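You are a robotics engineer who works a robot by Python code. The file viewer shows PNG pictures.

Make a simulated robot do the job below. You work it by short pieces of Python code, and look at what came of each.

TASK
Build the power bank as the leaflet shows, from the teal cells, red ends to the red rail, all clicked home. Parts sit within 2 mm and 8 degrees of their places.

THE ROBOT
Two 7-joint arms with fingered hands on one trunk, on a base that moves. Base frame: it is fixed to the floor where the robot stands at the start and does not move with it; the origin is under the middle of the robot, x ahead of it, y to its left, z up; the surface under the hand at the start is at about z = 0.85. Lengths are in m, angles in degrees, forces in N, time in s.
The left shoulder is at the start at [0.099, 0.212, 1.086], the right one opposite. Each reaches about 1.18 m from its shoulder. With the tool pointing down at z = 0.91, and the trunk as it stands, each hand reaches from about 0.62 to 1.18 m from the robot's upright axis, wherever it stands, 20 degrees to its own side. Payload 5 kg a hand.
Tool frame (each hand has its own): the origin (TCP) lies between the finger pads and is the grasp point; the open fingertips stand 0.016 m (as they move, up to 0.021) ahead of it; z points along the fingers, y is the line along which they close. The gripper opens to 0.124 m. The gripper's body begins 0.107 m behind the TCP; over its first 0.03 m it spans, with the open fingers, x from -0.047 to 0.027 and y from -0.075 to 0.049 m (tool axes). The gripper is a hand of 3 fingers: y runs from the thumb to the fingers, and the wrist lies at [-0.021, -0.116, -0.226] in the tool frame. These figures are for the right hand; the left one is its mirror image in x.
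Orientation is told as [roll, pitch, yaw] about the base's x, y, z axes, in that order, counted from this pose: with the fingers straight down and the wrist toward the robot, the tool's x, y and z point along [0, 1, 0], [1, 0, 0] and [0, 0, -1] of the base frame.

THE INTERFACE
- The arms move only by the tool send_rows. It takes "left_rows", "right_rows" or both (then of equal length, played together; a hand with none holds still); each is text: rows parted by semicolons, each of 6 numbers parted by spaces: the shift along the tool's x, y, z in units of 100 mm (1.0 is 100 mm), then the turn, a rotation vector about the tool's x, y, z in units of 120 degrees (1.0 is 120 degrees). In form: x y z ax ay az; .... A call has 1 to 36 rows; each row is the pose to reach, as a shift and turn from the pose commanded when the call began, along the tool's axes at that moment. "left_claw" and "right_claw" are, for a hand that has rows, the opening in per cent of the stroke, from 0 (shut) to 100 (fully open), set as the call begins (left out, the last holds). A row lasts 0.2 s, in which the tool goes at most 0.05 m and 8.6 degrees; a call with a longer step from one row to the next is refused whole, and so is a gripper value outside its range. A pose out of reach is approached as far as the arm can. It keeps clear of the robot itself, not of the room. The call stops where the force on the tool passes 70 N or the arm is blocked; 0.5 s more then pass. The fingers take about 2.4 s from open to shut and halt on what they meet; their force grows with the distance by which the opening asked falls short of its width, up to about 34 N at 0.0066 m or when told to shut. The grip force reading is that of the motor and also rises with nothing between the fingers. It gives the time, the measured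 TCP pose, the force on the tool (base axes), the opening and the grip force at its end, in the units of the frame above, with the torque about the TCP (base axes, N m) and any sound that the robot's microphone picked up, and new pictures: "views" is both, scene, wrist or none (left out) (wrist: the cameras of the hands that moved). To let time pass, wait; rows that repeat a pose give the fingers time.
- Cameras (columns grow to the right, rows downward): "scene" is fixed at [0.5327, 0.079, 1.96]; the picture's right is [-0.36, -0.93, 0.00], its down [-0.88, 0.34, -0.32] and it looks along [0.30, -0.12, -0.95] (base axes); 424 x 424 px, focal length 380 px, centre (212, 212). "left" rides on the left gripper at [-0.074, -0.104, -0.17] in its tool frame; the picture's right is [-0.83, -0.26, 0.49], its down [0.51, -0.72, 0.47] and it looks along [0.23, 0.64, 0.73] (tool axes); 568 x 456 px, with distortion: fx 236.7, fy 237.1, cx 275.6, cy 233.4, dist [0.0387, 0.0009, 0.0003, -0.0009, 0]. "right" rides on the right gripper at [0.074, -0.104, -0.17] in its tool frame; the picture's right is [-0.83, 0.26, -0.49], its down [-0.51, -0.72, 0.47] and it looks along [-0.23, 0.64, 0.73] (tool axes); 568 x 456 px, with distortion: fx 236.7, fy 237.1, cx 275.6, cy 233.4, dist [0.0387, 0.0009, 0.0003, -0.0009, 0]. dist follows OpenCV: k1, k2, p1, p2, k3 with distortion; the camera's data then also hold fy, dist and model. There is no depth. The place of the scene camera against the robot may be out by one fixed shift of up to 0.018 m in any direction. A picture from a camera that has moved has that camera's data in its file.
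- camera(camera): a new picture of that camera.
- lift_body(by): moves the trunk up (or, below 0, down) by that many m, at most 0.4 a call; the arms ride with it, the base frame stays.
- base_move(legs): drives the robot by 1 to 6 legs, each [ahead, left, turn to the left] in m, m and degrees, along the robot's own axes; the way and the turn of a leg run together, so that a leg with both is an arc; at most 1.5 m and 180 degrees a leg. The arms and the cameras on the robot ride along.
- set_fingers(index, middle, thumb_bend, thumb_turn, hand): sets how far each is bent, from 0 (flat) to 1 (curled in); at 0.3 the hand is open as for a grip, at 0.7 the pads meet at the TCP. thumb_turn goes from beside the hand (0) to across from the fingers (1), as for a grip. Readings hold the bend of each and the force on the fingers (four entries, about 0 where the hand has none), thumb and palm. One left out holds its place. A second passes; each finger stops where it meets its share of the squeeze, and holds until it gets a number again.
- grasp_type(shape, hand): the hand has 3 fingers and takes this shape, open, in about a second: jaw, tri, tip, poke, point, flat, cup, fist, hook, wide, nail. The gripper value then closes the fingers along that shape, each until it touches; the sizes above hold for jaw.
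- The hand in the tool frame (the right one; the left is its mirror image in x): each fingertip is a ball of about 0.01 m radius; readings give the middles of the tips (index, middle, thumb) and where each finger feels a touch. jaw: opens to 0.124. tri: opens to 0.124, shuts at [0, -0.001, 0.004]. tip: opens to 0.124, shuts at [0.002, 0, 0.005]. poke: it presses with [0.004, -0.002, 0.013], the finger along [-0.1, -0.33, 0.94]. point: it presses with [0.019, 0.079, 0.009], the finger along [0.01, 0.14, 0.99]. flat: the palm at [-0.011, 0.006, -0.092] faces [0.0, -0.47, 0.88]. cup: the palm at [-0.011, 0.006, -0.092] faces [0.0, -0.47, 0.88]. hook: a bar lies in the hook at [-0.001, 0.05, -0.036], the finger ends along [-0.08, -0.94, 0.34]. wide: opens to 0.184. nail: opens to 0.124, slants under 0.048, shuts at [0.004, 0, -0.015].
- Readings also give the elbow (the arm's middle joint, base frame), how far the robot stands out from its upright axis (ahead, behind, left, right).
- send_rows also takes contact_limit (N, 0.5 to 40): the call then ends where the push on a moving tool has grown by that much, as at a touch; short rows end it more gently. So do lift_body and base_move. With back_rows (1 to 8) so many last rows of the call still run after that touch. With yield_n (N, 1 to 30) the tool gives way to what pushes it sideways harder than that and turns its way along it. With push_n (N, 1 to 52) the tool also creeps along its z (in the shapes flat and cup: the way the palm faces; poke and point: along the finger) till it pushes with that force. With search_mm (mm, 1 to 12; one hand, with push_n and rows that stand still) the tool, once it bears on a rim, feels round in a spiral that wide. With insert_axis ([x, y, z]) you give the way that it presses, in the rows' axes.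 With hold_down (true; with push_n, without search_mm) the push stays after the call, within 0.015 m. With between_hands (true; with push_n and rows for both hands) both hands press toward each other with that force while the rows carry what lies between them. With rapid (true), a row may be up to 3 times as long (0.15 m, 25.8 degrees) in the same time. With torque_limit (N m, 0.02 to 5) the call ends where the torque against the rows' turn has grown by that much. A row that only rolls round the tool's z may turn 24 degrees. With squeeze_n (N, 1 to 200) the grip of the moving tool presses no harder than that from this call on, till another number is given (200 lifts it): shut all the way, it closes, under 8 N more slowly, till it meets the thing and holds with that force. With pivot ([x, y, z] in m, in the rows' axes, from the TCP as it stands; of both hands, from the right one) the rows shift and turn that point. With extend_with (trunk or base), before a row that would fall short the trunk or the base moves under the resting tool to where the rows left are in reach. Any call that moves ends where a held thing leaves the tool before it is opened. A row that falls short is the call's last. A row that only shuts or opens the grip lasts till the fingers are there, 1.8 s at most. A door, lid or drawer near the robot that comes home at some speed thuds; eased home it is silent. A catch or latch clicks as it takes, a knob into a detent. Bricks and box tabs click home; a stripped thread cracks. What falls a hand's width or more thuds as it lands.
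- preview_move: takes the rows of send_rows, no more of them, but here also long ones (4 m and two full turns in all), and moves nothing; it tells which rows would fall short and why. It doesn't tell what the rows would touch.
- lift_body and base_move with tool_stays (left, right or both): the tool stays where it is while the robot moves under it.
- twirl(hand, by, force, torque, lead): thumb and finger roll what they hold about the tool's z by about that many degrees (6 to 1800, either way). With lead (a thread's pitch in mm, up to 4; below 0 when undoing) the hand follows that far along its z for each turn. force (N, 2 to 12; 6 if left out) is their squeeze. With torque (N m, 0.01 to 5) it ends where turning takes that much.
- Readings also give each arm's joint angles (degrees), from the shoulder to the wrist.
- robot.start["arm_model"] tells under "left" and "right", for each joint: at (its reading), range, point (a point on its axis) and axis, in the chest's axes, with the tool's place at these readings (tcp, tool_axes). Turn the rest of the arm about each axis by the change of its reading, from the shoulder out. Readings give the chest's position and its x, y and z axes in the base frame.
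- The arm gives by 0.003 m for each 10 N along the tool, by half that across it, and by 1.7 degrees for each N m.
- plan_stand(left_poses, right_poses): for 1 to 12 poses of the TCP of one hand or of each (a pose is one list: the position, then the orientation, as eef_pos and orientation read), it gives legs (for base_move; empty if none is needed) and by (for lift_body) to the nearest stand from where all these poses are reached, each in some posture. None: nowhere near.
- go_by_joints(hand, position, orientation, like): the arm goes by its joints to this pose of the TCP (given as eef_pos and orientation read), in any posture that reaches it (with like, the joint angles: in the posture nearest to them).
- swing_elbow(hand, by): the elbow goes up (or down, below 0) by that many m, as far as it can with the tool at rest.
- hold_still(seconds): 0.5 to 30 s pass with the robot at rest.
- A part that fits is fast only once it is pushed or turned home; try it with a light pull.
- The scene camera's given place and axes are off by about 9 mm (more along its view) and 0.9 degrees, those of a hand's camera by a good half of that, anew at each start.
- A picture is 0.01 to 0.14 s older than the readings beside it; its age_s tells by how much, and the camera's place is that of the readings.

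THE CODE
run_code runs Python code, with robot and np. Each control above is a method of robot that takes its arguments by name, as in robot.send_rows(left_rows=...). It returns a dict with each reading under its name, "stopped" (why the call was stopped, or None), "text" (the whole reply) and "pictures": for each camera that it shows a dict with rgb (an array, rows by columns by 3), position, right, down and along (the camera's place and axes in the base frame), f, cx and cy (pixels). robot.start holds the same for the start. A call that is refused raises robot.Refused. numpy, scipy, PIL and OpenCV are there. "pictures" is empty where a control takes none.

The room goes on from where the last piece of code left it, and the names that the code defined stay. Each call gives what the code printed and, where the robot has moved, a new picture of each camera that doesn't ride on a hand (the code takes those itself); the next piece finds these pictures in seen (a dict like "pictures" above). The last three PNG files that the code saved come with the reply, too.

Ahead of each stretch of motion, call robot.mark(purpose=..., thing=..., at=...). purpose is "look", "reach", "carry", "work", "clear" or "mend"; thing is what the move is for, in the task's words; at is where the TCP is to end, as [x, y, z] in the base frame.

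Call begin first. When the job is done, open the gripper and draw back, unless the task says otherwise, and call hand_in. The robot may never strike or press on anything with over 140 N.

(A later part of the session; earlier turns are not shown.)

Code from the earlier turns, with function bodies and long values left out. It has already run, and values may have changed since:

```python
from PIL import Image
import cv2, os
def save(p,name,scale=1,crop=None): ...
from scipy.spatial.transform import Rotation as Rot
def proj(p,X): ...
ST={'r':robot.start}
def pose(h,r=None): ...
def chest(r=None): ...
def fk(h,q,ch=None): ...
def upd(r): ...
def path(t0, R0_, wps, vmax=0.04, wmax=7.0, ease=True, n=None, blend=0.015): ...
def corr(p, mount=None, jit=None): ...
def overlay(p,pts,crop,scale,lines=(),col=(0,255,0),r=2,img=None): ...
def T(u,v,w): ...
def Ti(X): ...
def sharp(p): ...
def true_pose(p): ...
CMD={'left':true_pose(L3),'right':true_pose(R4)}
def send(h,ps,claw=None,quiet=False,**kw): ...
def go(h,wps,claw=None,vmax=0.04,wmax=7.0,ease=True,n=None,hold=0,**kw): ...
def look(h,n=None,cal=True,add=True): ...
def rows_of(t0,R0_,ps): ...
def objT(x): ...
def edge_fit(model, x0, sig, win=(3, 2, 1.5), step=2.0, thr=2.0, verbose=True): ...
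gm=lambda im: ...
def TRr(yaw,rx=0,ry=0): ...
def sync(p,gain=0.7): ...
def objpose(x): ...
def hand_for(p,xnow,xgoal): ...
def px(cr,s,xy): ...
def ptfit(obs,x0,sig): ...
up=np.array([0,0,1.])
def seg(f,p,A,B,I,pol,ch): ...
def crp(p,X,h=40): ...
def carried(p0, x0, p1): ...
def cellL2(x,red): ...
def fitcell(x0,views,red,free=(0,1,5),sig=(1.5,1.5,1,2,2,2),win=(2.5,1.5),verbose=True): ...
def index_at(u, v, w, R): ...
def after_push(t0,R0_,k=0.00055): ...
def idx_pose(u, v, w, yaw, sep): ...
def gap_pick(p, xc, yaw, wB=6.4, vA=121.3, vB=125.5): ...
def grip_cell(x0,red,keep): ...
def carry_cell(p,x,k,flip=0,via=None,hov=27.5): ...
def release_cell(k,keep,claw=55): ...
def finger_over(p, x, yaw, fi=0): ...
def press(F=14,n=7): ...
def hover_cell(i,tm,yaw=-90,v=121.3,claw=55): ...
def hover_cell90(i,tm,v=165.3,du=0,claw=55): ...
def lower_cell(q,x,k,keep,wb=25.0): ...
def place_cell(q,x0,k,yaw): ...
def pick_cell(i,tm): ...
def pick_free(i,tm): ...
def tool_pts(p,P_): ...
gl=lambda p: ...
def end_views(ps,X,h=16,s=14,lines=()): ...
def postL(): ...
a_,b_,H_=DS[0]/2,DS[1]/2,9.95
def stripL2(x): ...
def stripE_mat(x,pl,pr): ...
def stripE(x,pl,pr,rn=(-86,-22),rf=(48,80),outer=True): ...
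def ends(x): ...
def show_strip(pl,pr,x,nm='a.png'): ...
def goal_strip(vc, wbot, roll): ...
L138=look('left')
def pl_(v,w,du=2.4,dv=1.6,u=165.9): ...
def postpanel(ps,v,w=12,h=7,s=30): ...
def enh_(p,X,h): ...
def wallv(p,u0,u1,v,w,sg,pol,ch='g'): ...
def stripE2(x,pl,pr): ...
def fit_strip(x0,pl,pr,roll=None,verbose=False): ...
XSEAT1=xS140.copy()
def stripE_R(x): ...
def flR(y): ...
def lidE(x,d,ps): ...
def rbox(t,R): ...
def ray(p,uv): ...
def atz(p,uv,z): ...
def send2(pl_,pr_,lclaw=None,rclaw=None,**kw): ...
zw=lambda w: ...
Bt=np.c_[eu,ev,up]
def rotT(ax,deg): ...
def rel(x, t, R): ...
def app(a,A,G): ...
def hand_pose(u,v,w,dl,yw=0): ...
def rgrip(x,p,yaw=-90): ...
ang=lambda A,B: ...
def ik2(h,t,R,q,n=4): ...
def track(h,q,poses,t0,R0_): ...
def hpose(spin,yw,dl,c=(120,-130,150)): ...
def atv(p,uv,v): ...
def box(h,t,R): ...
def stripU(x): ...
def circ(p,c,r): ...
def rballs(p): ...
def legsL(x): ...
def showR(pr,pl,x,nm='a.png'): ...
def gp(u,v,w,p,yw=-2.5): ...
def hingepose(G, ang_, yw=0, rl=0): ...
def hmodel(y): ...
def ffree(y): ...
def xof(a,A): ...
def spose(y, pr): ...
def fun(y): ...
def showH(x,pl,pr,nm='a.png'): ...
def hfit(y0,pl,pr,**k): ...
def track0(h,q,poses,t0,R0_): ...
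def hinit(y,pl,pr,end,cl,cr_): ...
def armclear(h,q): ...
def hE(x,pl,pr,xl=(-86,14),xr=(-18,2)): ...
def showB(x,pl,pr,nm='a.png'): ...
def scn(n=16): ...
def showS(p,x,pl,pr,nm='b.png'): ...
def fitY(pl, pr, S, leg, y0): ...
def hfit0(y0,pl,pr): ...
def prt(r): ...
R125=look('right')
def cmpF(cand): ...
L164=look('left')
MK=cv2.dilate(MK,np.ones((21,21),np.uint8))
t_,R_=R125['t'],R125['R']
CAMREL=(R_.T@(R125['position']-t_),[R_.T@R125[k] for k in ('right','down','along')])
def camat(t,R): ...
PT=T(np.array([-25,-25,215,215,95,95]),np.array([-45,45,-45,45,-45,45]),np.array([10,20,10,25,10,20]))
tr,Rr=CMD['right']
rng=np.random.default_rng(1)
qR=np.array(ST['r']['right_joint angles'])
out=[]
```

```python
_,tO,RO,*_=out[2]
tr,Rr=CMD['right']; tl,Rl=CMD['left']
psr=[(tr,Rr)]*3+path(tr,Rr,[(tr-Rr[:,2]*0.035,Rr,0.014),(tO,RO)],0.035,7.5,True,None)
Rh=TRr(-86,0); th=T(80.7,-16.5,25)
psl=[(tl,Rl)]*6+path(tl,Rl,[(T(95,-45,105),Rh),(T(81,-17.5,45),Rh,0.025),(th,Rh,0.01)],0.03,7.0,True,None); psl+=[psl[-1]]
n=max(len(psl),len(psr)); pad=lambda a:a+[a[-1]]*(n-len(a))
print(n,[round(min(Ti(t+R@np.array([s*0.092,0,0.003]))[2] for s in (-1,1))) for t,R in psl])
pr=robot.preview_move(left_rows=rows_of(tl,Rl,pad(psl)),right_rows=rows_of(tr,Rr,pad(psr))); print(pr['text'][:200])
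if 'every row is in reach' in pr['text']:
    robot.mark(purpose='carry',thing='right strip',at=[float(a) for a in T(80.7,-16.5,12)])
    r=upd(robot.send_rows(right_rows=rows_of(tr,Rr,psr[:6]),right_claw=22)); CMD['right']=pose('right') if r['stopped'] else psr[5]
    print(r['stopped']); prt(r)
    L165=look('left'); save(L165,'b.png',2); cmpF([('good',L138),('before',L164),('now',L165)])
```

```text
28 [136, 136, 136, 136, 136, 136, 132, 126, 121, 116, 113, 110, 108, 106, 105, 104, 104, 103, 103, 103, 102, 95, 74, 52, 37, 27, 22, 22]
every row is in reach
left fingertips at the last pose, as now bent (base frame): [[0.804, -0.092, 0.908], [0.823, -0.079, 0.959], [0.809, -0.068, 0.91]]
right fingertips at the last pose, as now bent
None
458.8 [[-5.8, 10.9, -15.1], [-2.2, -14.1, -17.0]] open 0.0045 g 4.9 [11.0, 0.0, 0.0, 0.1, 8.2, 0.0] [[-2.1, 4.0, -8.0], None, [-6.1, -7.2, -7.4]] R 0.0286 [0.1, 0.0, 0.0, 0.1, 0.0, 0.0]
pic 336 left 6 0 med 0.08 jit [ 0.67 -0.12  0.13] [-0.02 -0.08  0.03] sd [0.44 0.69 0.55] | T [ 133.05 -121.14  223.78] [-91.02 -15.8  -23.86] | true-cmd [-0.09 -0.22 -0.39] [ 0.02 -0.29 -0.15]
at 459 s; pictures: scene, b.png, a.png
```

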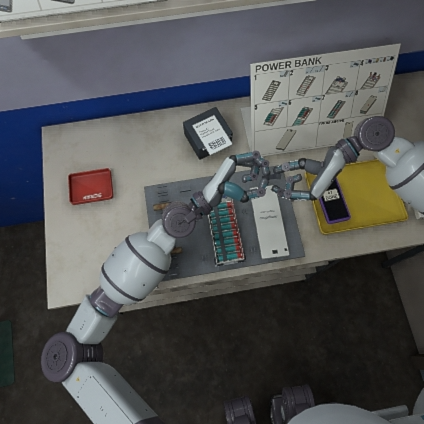

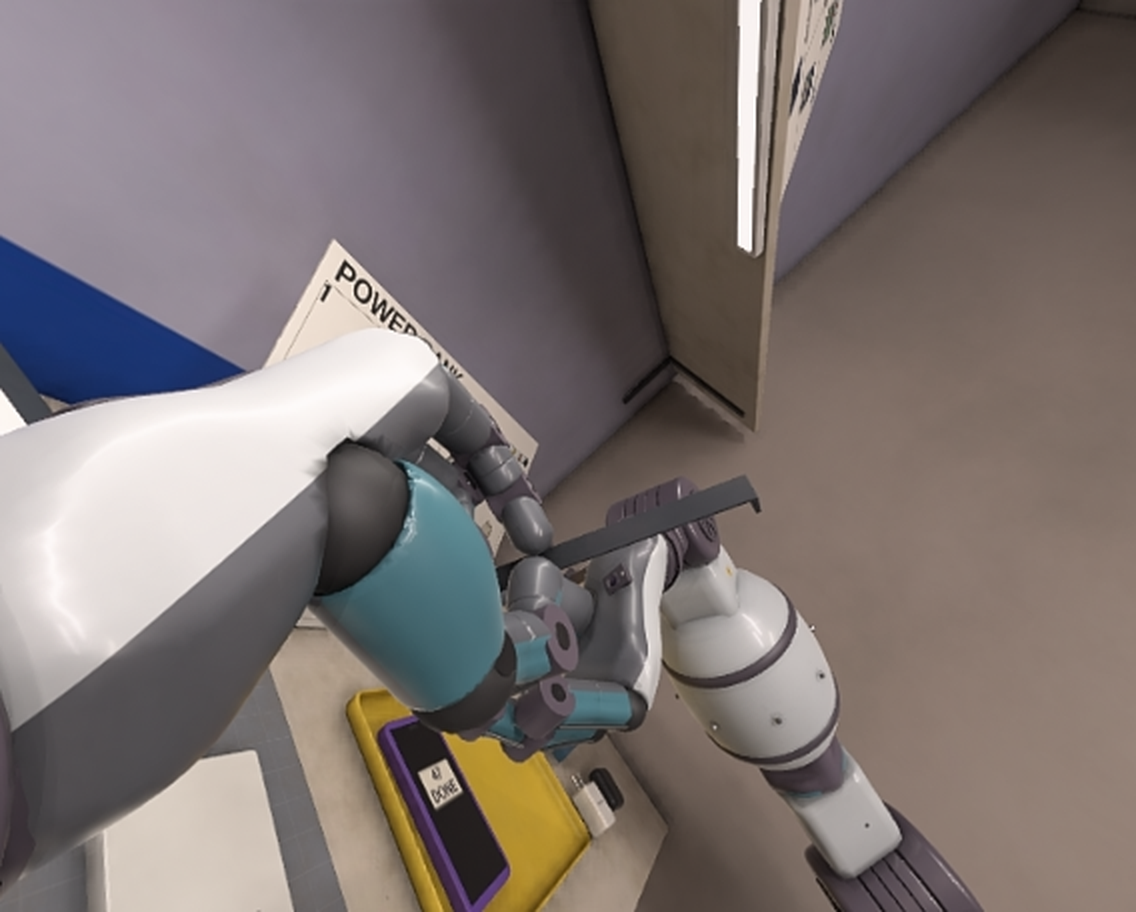

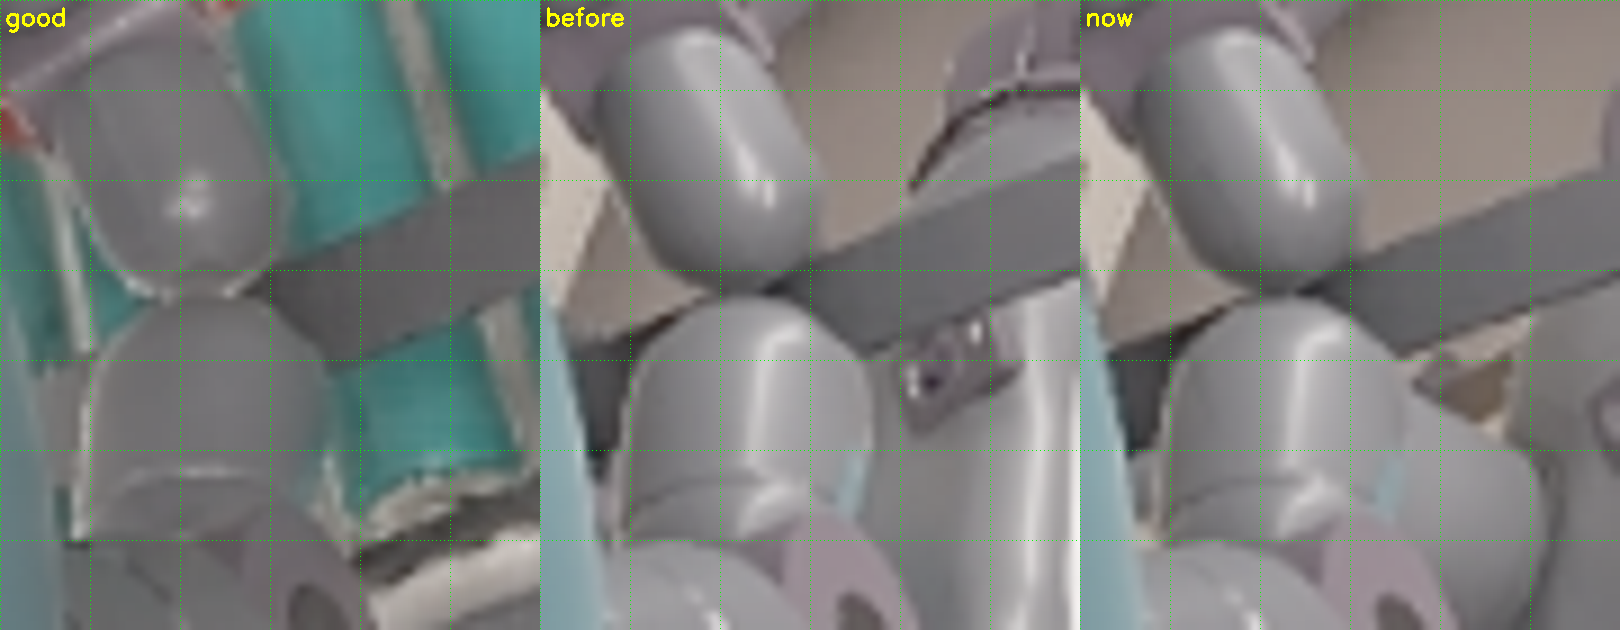

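```python
tr,Rr=CMD['right']; tl,Rl=CMD['left']
psr=path(tr,Rr,[(tO,RO)],0.035,7.5,True,None)
th=T(80.7,-16.5,31)
psl=path(tl,Rl,[(T(95,-45,105),Rh),(T(81,-17.5,50),Rh,0.025),(th,Rh,0.012)],0.03,7.0,True,None); psl+=[psl[-1]]
r=send2(psl,psr,squeeze_n=5); prt(r); print(r['left_joint angles'],r['left_elbow'])
L166=look('left'); R126=look('right'); save(L166,'b.png',2); save(R126,'c.png',2)
t,R=true_pose(L166); x0=np.r_[Ti(t+R@np.array([-3.3,-0.3,-7])/1000),0,0,0]; print(x0)
show_strip(L166,R126,x0,'a.png')
```

```text
t 463.2 stop: None | left T [ 78.8 -15.7  31.5] [-0.1, 0.0, -96.6] F [0.2, -0.3, -0.7] open 0.0041 [8.5, 0.1, 0.1, 0.0, 6.7, 0.0]
t 463.2 stop: None | right T [  91.9 -278.   133.7] [-47.5, 48.0, -149.7] F [0.3, -0.5, -0.3] open 0.0286 [0.1, 0.1, 0.0, 0.0, 0.0, 0.0]
[]
463.2 [[-5.8, 10.9, -15.1], [-3.4, -13.4, -17.4]] open 0.0041 g 4.7 [8.5, 0.1, 0.1, 0.0, 6.7, 0.0] [[-3.4, 4.5, -6.7], None, [-6.4, -7.3, -7.4]] R 0.0286 [0.1, 0.1, 0.0, 0.0, 0.0, 0.0]
[112.2, 44.0, -68.0, 105.9, 100.5, -71.4, -27.7] [0.6613, 0.4179, 1.0197]
pic 337 left 68 0 med 0.13 jit [1.19 0.39 0.07] [ 0.06 -0.01  0.05] sd [0.05 0.04 0.08] | T [ 79.75 -16.02  31.75] [ -0.04   0.01 -96.54] | true-cmd [-0.95  0.48  0.75] [ 0.02  0.04 -0.12]
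pic 338 right 95 0 med 0.13 jit [ 2.24 -0.7  -0.46] [0.04 0.14 0.06] sd [0.15 0.19 0.19] | T [  94.1  -277.89  133.6 ] [ -47.69   47.91 -149.78] | true-cmd [ 1.71 -1.99  1.92] [0.   0.4  0.21]
[ 76.4452 -15.9461  38.7516   0.       0.       0.    ]
at 463 s; pictures: scene, b.png, c.png, a.png
```

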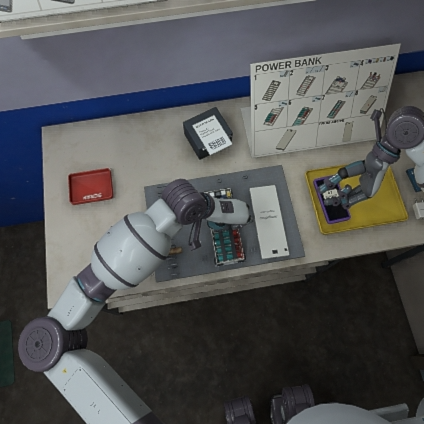

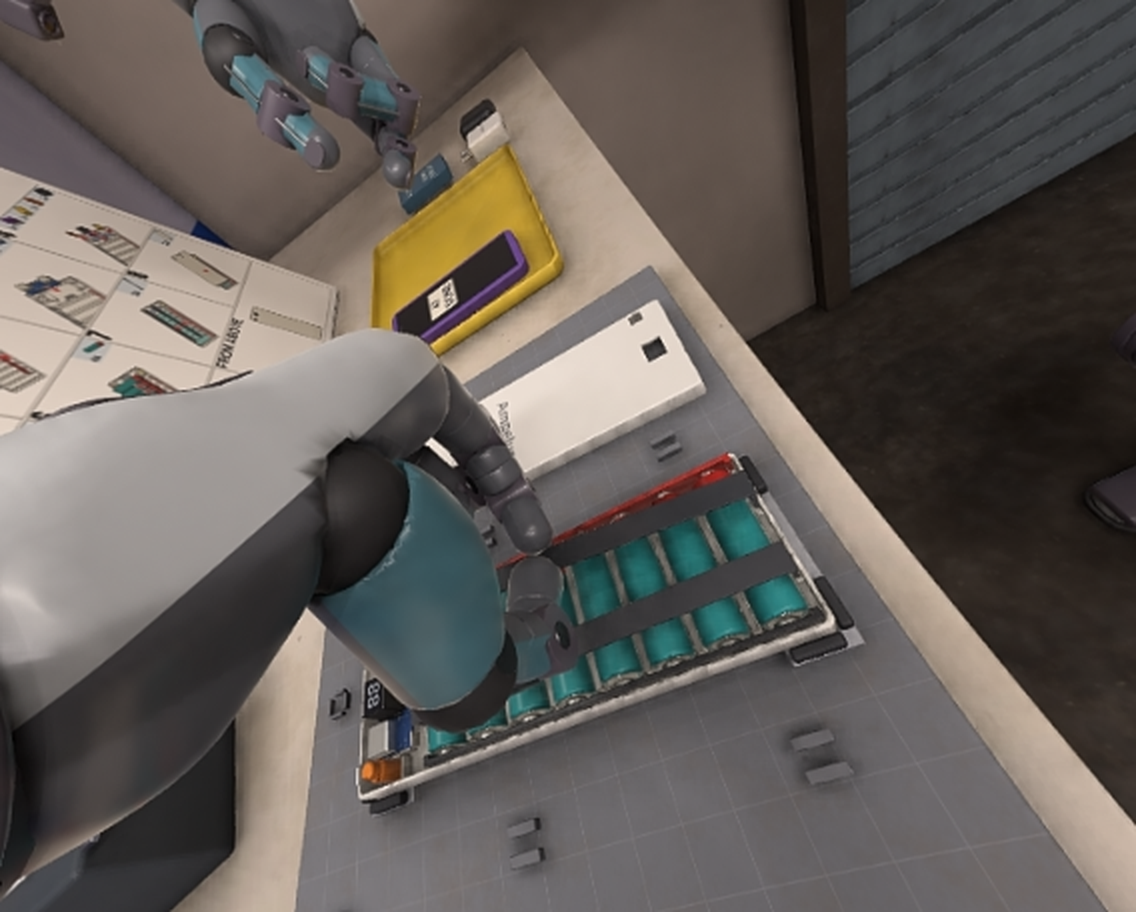

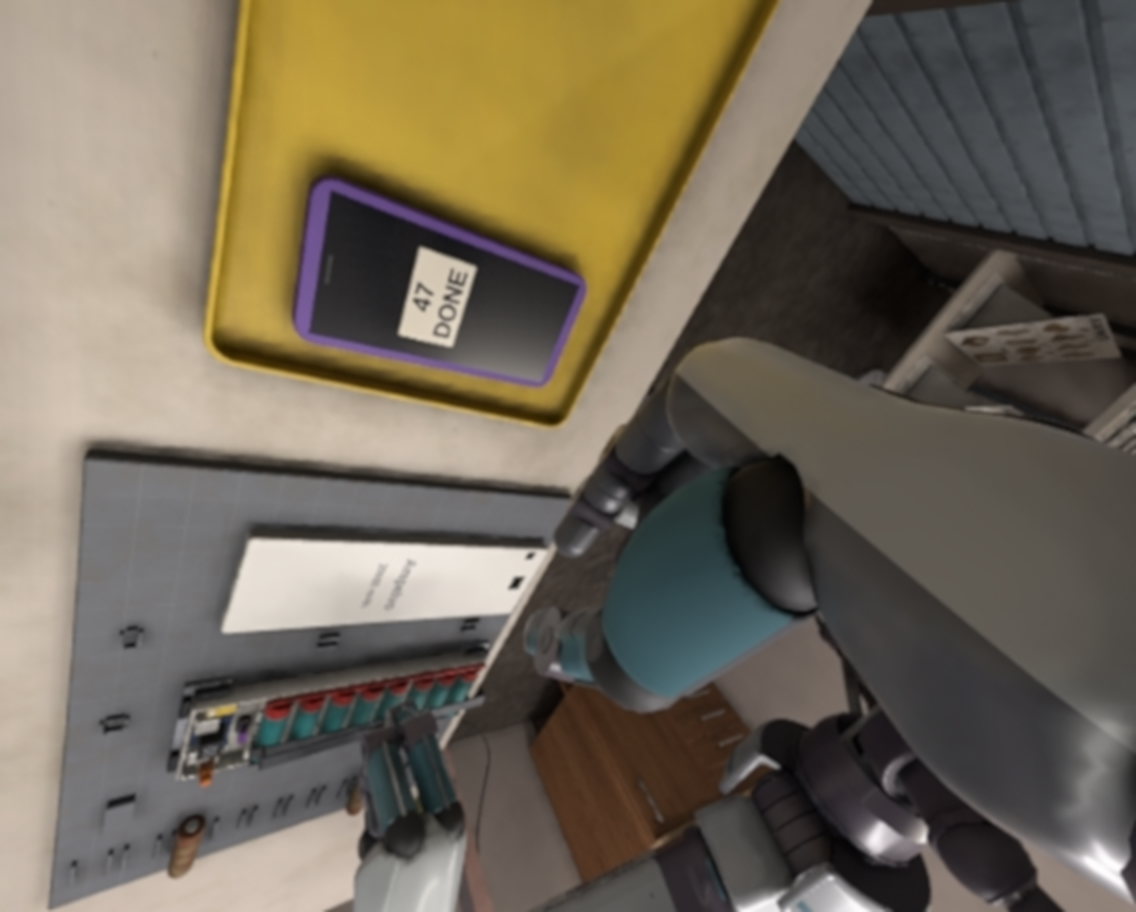

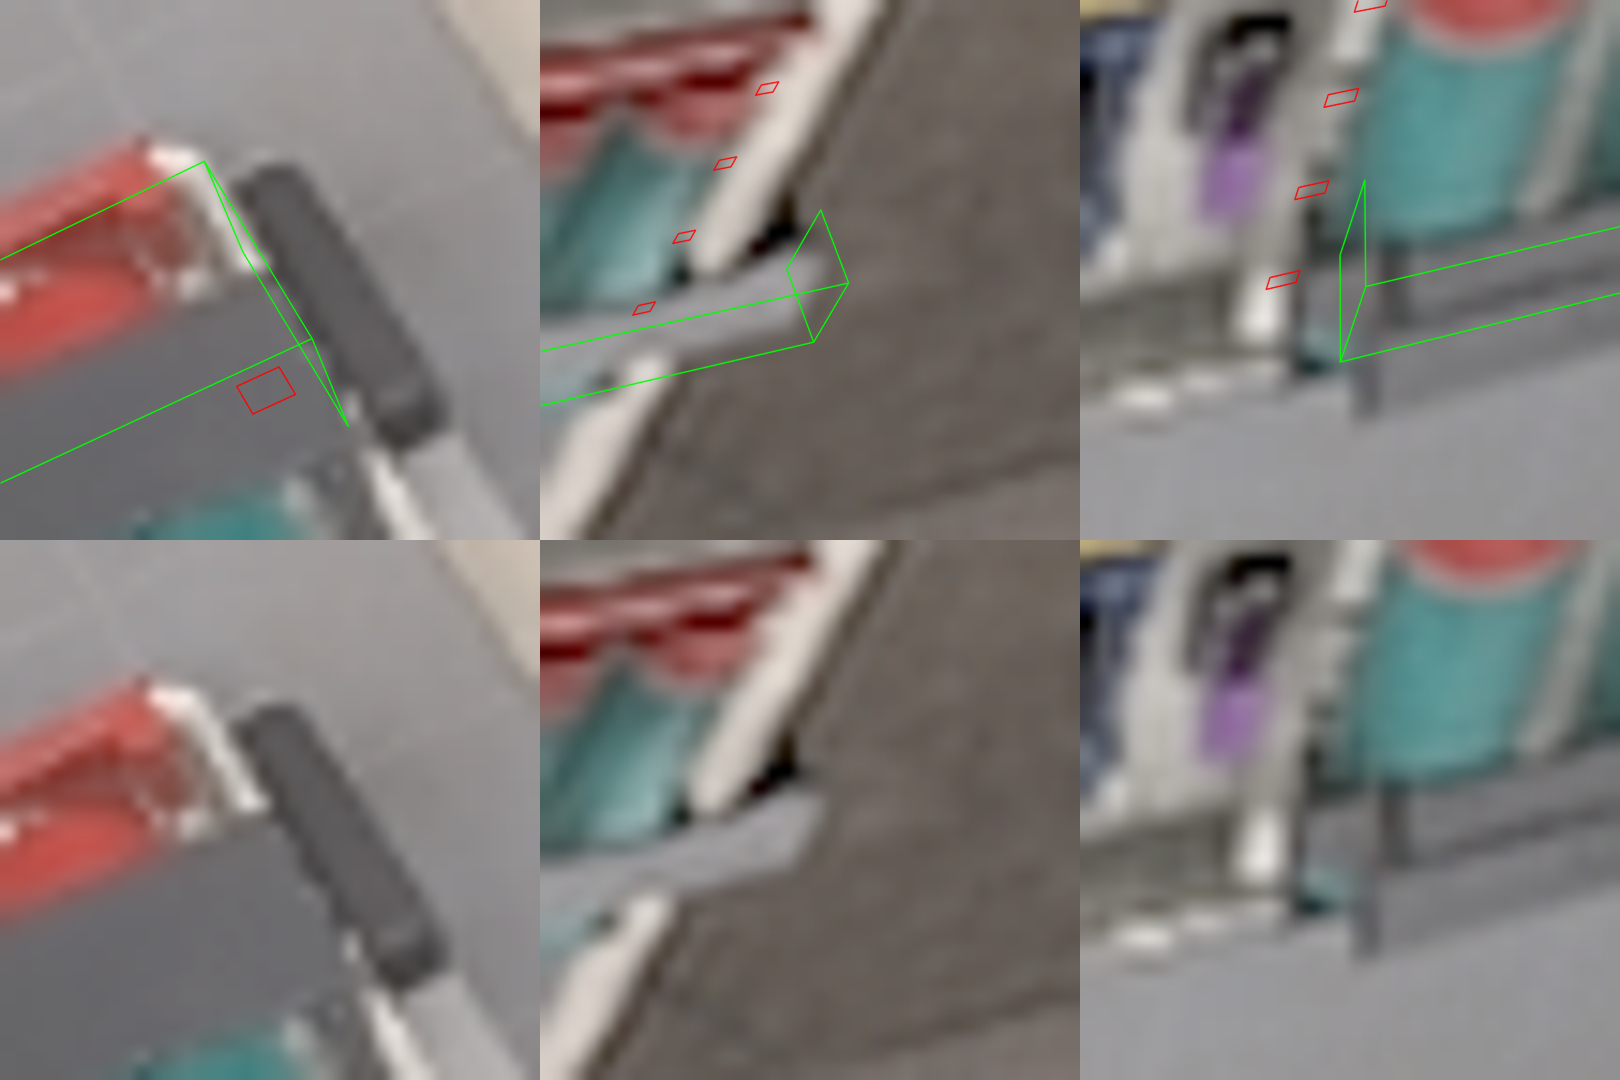

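```python
f=objT(x0); c1=crp(L166,f((-a_,0,-4)),18); c2=crp(R126,f((-a_,0,-4)),18); c3=crp(R126,f((a_,0,-4)),18)
obs=[(L166,(-a_,-b_,0),px(c1,15,(262,270))),(L166,(-a_,b_,0),px(c1,15,(365,440))),(R126,(-a_,-b_,0),px(c2,15,(287,255))),(R126,(-a_,b_,0),px(c2,15,(255,322))),
     (R126,(a_,b_,0),px(c3,15,(275,420))),(R126,(a_,-b_,-H_),px(c3,15,(300,240)))]
x7=ptfit(obs,x0,[1.5,1.5,1.5,4,10,10])
def sE(x,pl,pr,rn=(-86,-72),rf=(40,86)):
    f=objT(x)
    E=[seg(f,pl,(-86,-b_,0),(-18,-b_,0),(0,1,0),-1,'red'),seg(f,pl,(-80,b_,-.8),(-20,b_,-.8),(0,-1,0),-1,'teal'),seg(f,pl,(-a_,-b_+1,0),(-a_,b_-1,0),(1,0,0),0,'g')]
    return E
def sE2(x,pl,pr):
    f=objT(x)
    return sE(x,pl,pr)+[seg(f,pr,(-88,b_,0),(-76,b_,0),(0,-1,0),1,'g'),seg(f,pr,(-a_,-b_+1,0),(-a_,b_-1,0),(1,0,0),1,'g'),seg(f,pr,(55,b_,0),(86,b_,0),(0,-1,0),-1,'g'),seg(f,pr,(a_,-b_+1,0),(a_,b_-1,0),(-1,0,0),-1,'g')]
x7=edge_fit(lambda x:sE2(x,L166,R126),x7,[1,1,1,2,1,1],win=(2,1.5),thr=4)
print(ends(x7)); t,R=true_pose(L166); print('in tool',np.round(R.T@(objpose(x7)[0]-t)*1000,1))
def show_strip(pl,pr,x,nm='a.png'):
    Ls=stripL2(x)+[(l,(255,0,0)) for l in postL()]+[(l,(255,255,0)) for l in stripL2(np.r_[XSEAT1[:3],0,0,XSEAT1[5]])]; f=objT(x)
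    P_=[(pl,f((-a_,0,-4))),(pr,f((-a_,0,-4))),(pr,f((a_,0,-4)))]
    Image.fromarray(np.vstack([np.hstack([overlay(corr(p),[],crp(p,X,18),15,L_,img=gm(sharp(p))) for p,X in P_]) for L_ in (Ls,[])])).save(nm)
show_strip(L166,R126,x7)
```

```text
[ 75.95 -15.89  39.66   2.18  -4.17  -2.22] res [ 0.3 -0.5  0.   0.2 -0.2  0.1 -0.5 -0.2  0.   0.2 -0.3 -0.3]
x [ 75.75 -15.44  39.63   3.34  -4.08  -2.12] 
sd [0.09 0.16 0.16 0.97 0.11 0.16]
337:37/0.03 337:32/0.01 337:6/0.06 338:3/0.05 338:2/-0.16 338:13/-0.03 338:1/-0.96
[[-11.93 -11.62  23.41]
 [164.9  -18.16  36.04]]
in tool [-4.  -0.8 -7.9]
at 463 s; pictures: a.png
```

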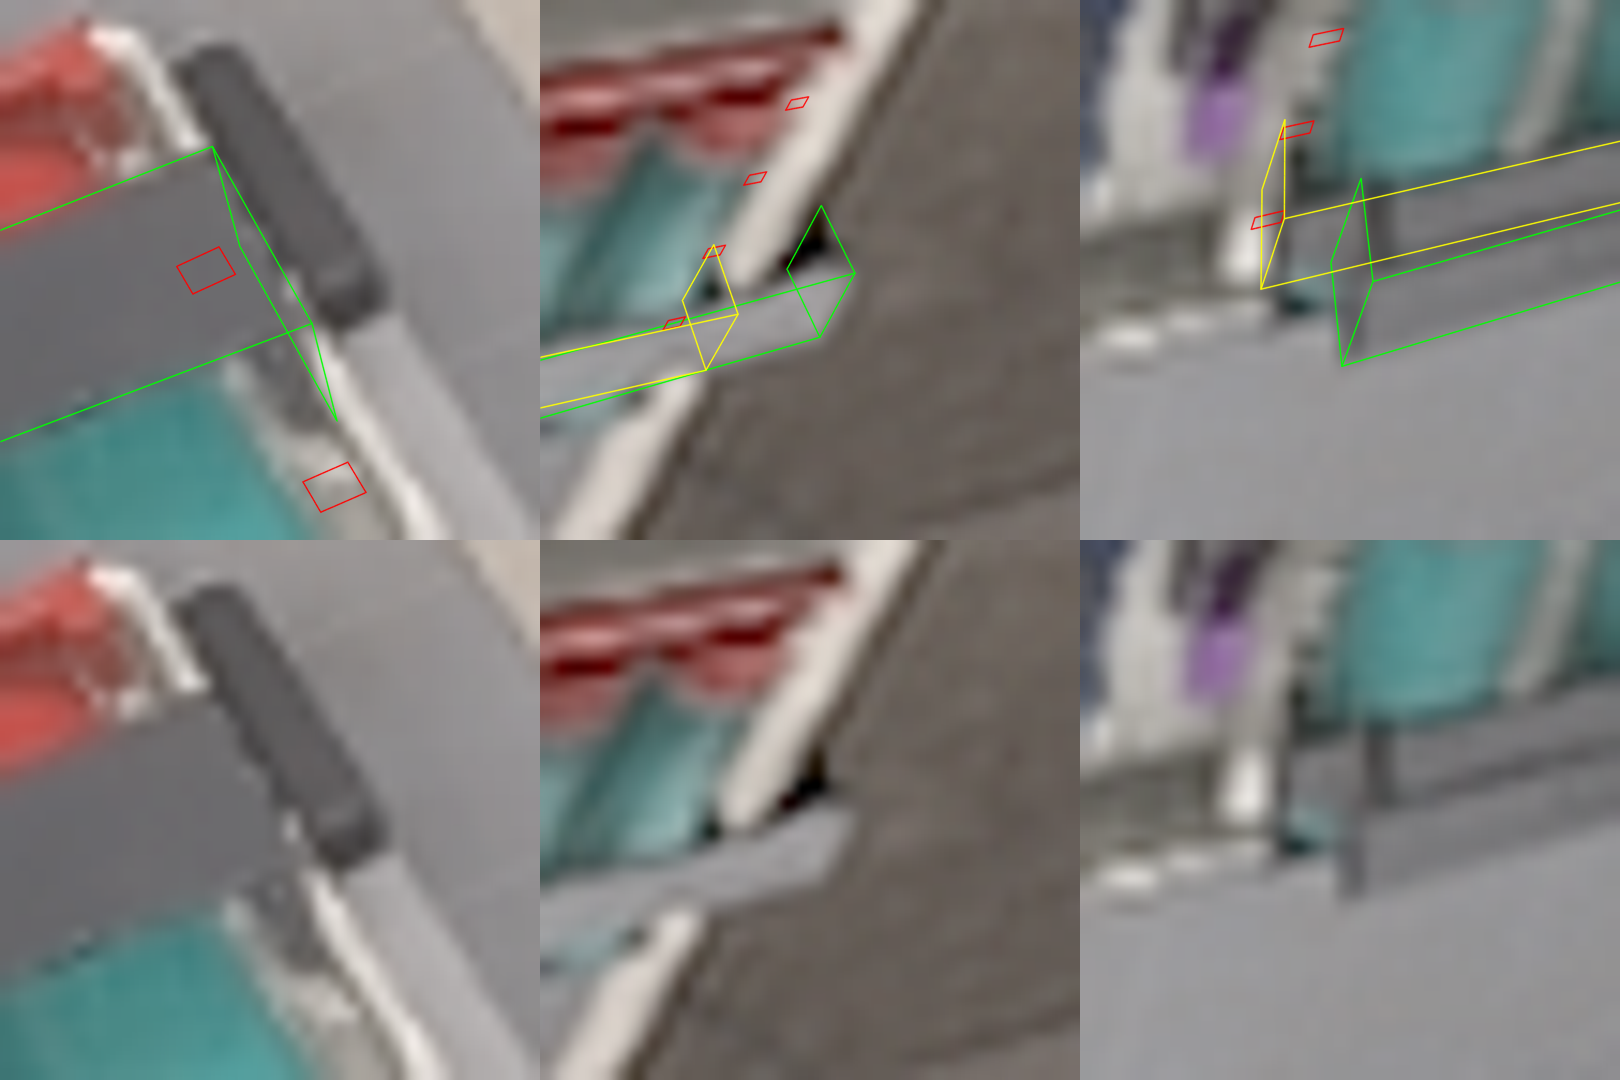

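```python
xg=goal_strip(-15.5,15.2,1.5); xg[0]=76.8; xg[5]=-0.15
sync(L166,0.5)
tg,Rg=hand_for(L166,x7,xg); t,R=true_pose(L166); Rg=Rg@R.T@CMD['left'][1]
print(np.round(Ti(tg),1))
r=go('left',[(tg+up*0.006,Rg,0.005),(tg,Rg,0.003)],wmax=3,hold=1); prt(r)
L167=look('left'); R127=look('right')
x8=carried(L166,x7,L167); print(np.round(x8,2))
show_strip(L167,R127,x8)
```

```text
[ 80.2 -16.5  17. ]
t 464.6 stop: None | left T [ 78.1 -16.4  16.9] z 0.8845 [-4.1, -1.3, -94.6] F [-0.5, -0.2, -0.3] open 0.0041 g 5.3 [8.5, 0.0, 0.0, 0.0, 6.8, 0.0]
   > left_touch: [[-0.0038, 0.005, -0.0068], -, [-0.0064, -0.007, -0.0078]]
464.6 [[-5.8, 10.9, -15.1], [-3.4, -13.4, -17.4]] open 0.0041 g 5.3 [8.5, 0.0, 0.0, 0.0, 6.8, 0.0] [[-3.8, 5.0, -6.8], None, [-6.4, -7.0, -7.8]] R 0.0286 [0.0, 0.0, 0.1, 0.0, 0.0, 0.0]
pic 339 left 58 0 med 0.12 jit [1.25 0.3  0.09] [ 0.03 -0.03  0.02] sd [0.04 0.04 0.08] | T [ 79.32 -16.18  17.12] [ -4.08  -1.2  -94.53] | true-cmd [-0.93  0.28  0.11] [ 0.18 -0.21 -0.  ]
pic 340 right 99 0 med 0.10 jit [ 2.19 -0.57 -0.24] [-0.04  0.13  0.08] sd [0.15 0.18 0.17] | T [  94.03 -277.78  133.82] [ -47.58   47.89 -149.67] | true-cmd [ 1.64 -1.88  2.14] [-0.07  0.39  0.24]
[ 75.85 -15.52  25.25   1.71  -0.19  -0.09]
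at 465 s; pictures: scene, a.png
```

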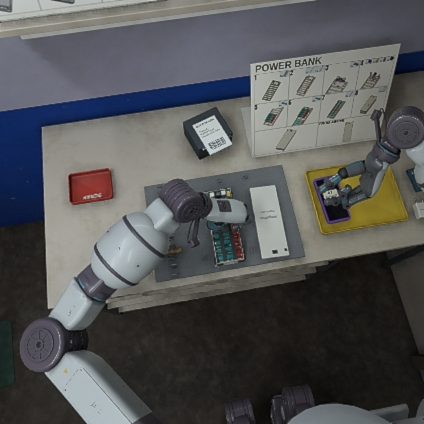

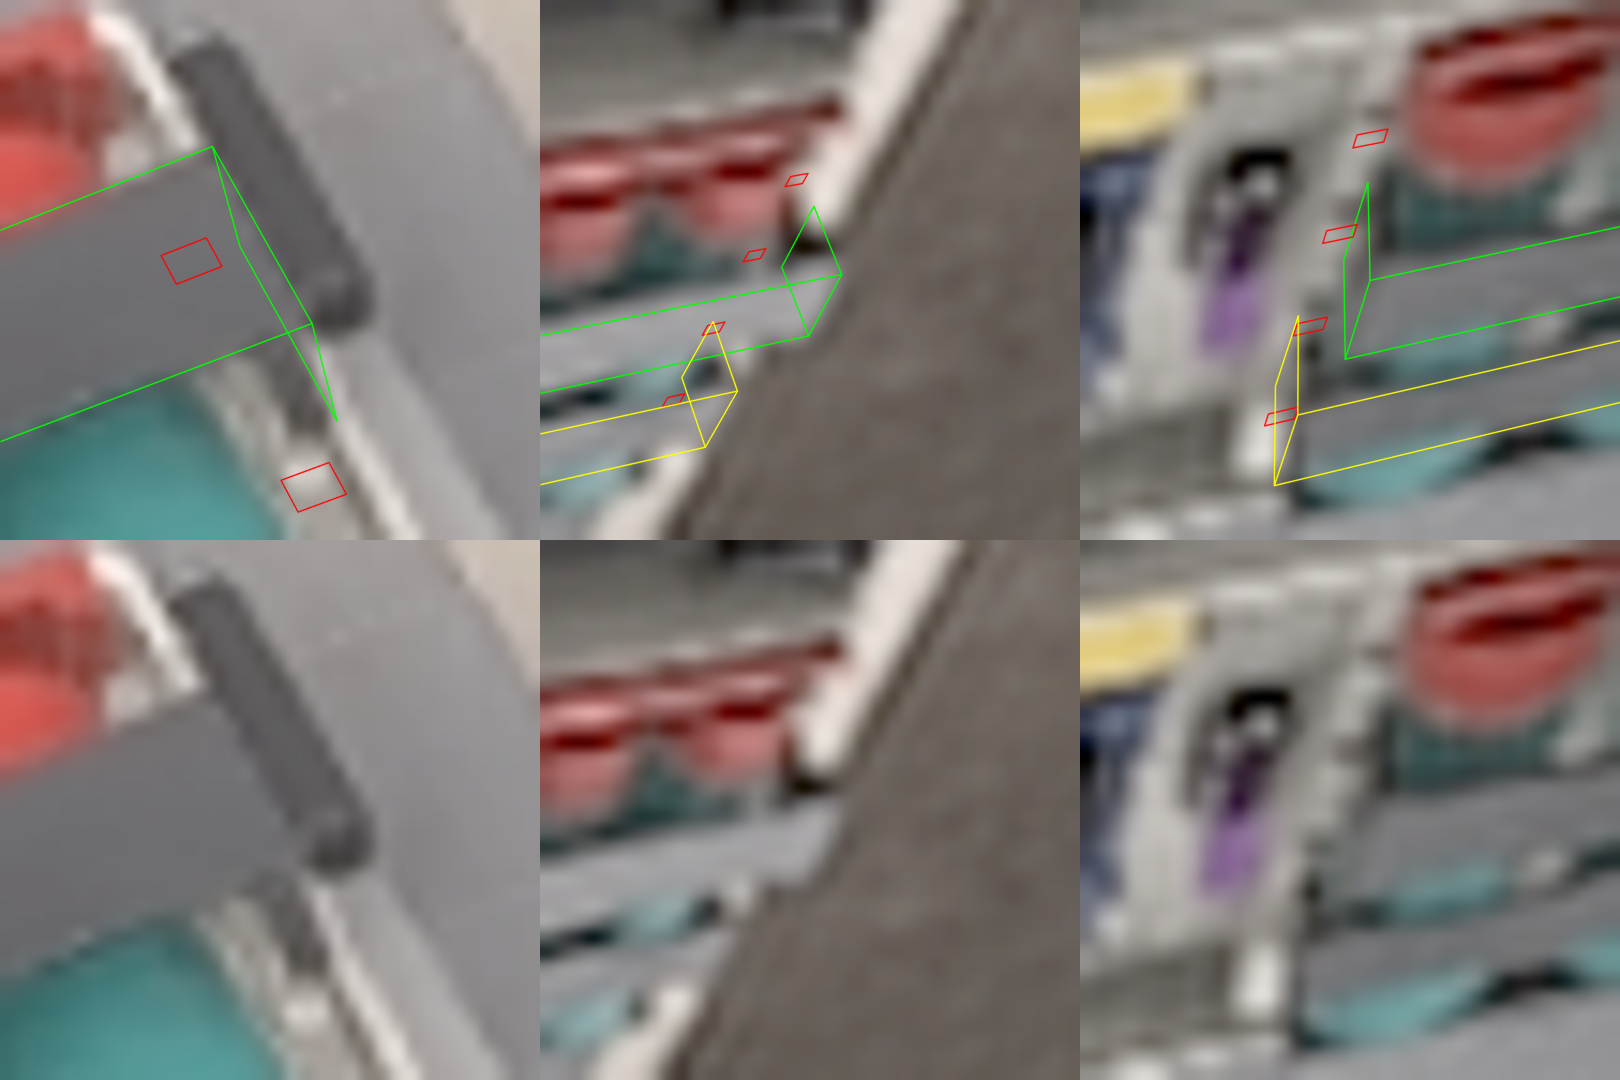

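```python
xg=goal_strip(-15.4,12.6,1.5); xg[0]=76.9; xg[5]=-0.15
sync(L167,0.3)
tg,Rg=hand_for(L167,x8,xg); Rg=CMD['left'][1]
robot.mark(purpose='work',thing='right strip',at=[float(a) for a in tg-up*0.003])
r=send('left',[(tg+up*0.0012,Rg),(tg,Rg),(tg,Rg)],contact_limit=4); prt(r)
L168=look('left'); R128=look('right')
x9=carried(L166,x7,L168); print(np.round(x9,2),ends(x9))
show_strip(L168,R128,x9)
```

```text
t 465.4 stop: None | left T [ 79.8 -17.4  13.4] z 0.881 [-4.1, -1.3, -94.6] F [-0.6, -1.2, 1.3] open 0.0041 g 4.9 [9.3, 0.1, 0.0, 0.0, 6.0, 0.1]
   > left_touch: [[-0.0027, 0.005, -0.0068], -, [-0.0065, -0.0067, -0.0076]]
465.4 [[-5.8, 10.9, -15.1], [-3.4, -13.4, -17.4]] open 0.0041 g 4.9 [9.3, 0.1, 0.0, 0.0, 6.0, 0.1] [[-2.7, 5.0, -6.8], None, [-6.5, -6.7, -7.6]] R 0.0286 [0.0, 0.0, 0.1, 0.1, 0.0, 0.0]
pic 341 left 58 0 med 0.10 jit [0.83 0.58 0.88] [ 0.04 -0.07  0.02] sd [0.04 0.04 0.08] | T [ 80.29 -16.54  14.62] [ -4.05  -1.2  -94.56] | true-cmd [-0.05 -0.18  0.21] [ 0.12 -0.18 -0.02]
pic 342 right 92 0 med 0.09 jit [ 1.87 -0.77 -0.31] [-0.04  0.04  0.07] sd [0.16 0.19 0.19] | T [  93.88 -278.21  133.66] [ -47.52   47.96 -149.64] | true-cmd [ 1.48 -2.31  1.98] [-0.07  0.3   0.23]
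[ 76.82 -15.88  22.74   1.72  -0.22  -0.12] [[-11.84 -15.4   12.46]
 [165.55 -15.76  13.14]]
at 465 s; pictures: scene, a.png
```

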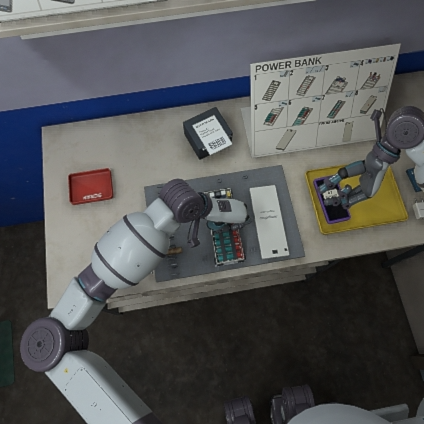

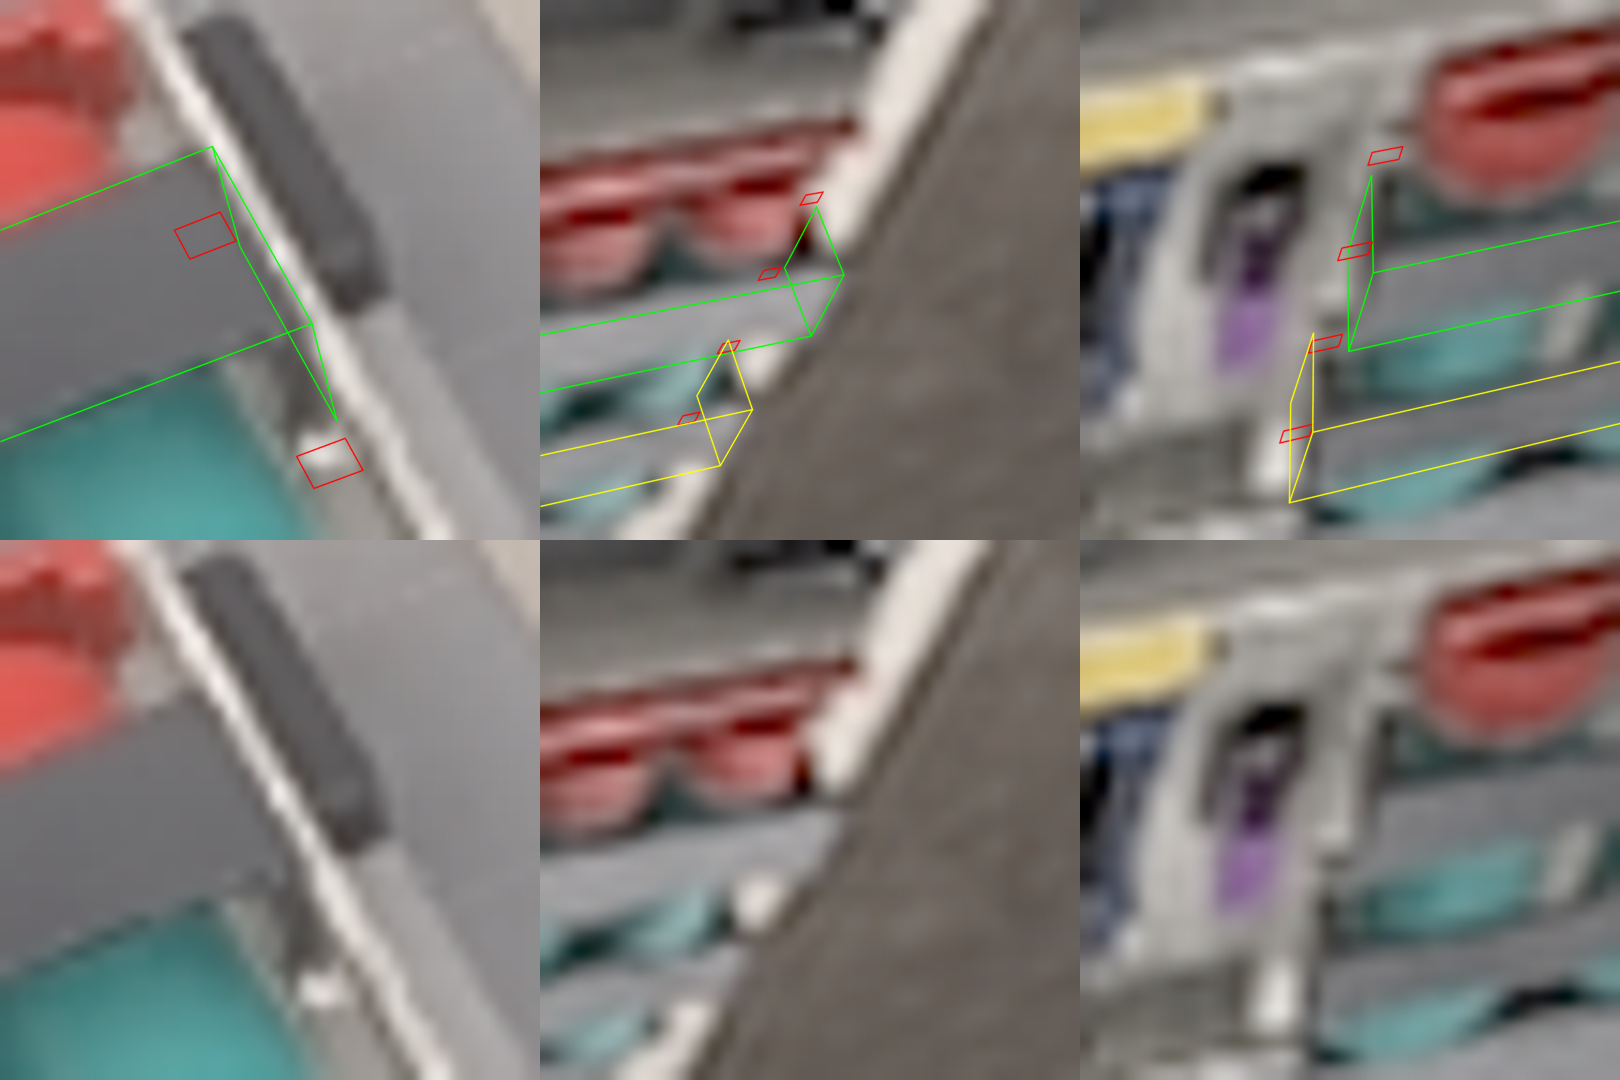

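```python
t0,R0_=CMD['left']; tg=t0+Bt@np.array([0,-0.1,-3.4])/1000
r=send('left',[((t0+tg)/2,R0_),(tg,R0_),(tg,R0_)],contact_limit=4); prt(r)
L169=look('left'); R129=look('right')
x9=carried(L166,x7,L169); print(np.round(x9,2),ends(x9))
show_strip(L169,R129,x9)
```

```text
t 466.6 stop: stopped in row 3 (left hand): the force on the tool changed by as much as was asked; the commanded pose now lies on the row's line, as far along as the tool got | left T [ 79.9 -17.3  14.1] z 0.8817 [-4.1, -1.3, -94.6] F [0.1, -0.4, 0.5] open 0.0046 g 4.9 [10.1, 0.1, 0.0, 0.0, 6.9, 0.0]
   > left_touch: [[-0.002, 0.0067, -0.007], -, [-0.0051, -0.0057, -0.0085]]
   > stopped in row 3 (left hand): the force on the tool changed by as much as was asked; the commanded pose now lies on the row's line, as far along as the tool got
466.6 [[-5.6, 10.3, -13.9], [-2.6, -12.6, -17.6]] open 0.0046 g 4.9 [10.1, 0.1, 0.0, 0.0, 6.9, 0.0] [[-2.0, 6.7, -7.0], None, [-5.1, -5.7, -8.5]] R 0.0286 [0.0, 0.1, 0.0, 0.0, 0.0, 0.0]
pic 343 left 58 0 med 0.11 jit [-0.14  0.23  0.63] [ 0.06 -0.09  0.07] sd [0.04 0.03 0.08] | T [ 79.83 -16.73  13.96] [ -4.04  -1.17 -94.54] | true-cmd [-0.03  0.52 -0.14] [ 0.13 -0.07  0.06]
pic 344 right 93 0 med 0.11 jit [ 2.05 -0.55 -0.26] [-0.08  0.07  0.08] sd [0.15 0.18 0.2 ] | T [  93.78 -277.8   133.8 ] [ -47.49   47.92 -149.61] | true-cmd [ 1.39 -1.9   2.12] [-0.11  0.33  0.23]
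[ 76.36 -16.07  22.08   1.75  -0.23  -0.1 ] [[-12.3  -15.61  11.78]
 [165.1  -15.92  12.49]]
at 467 s; pictures: scene, a.png
```

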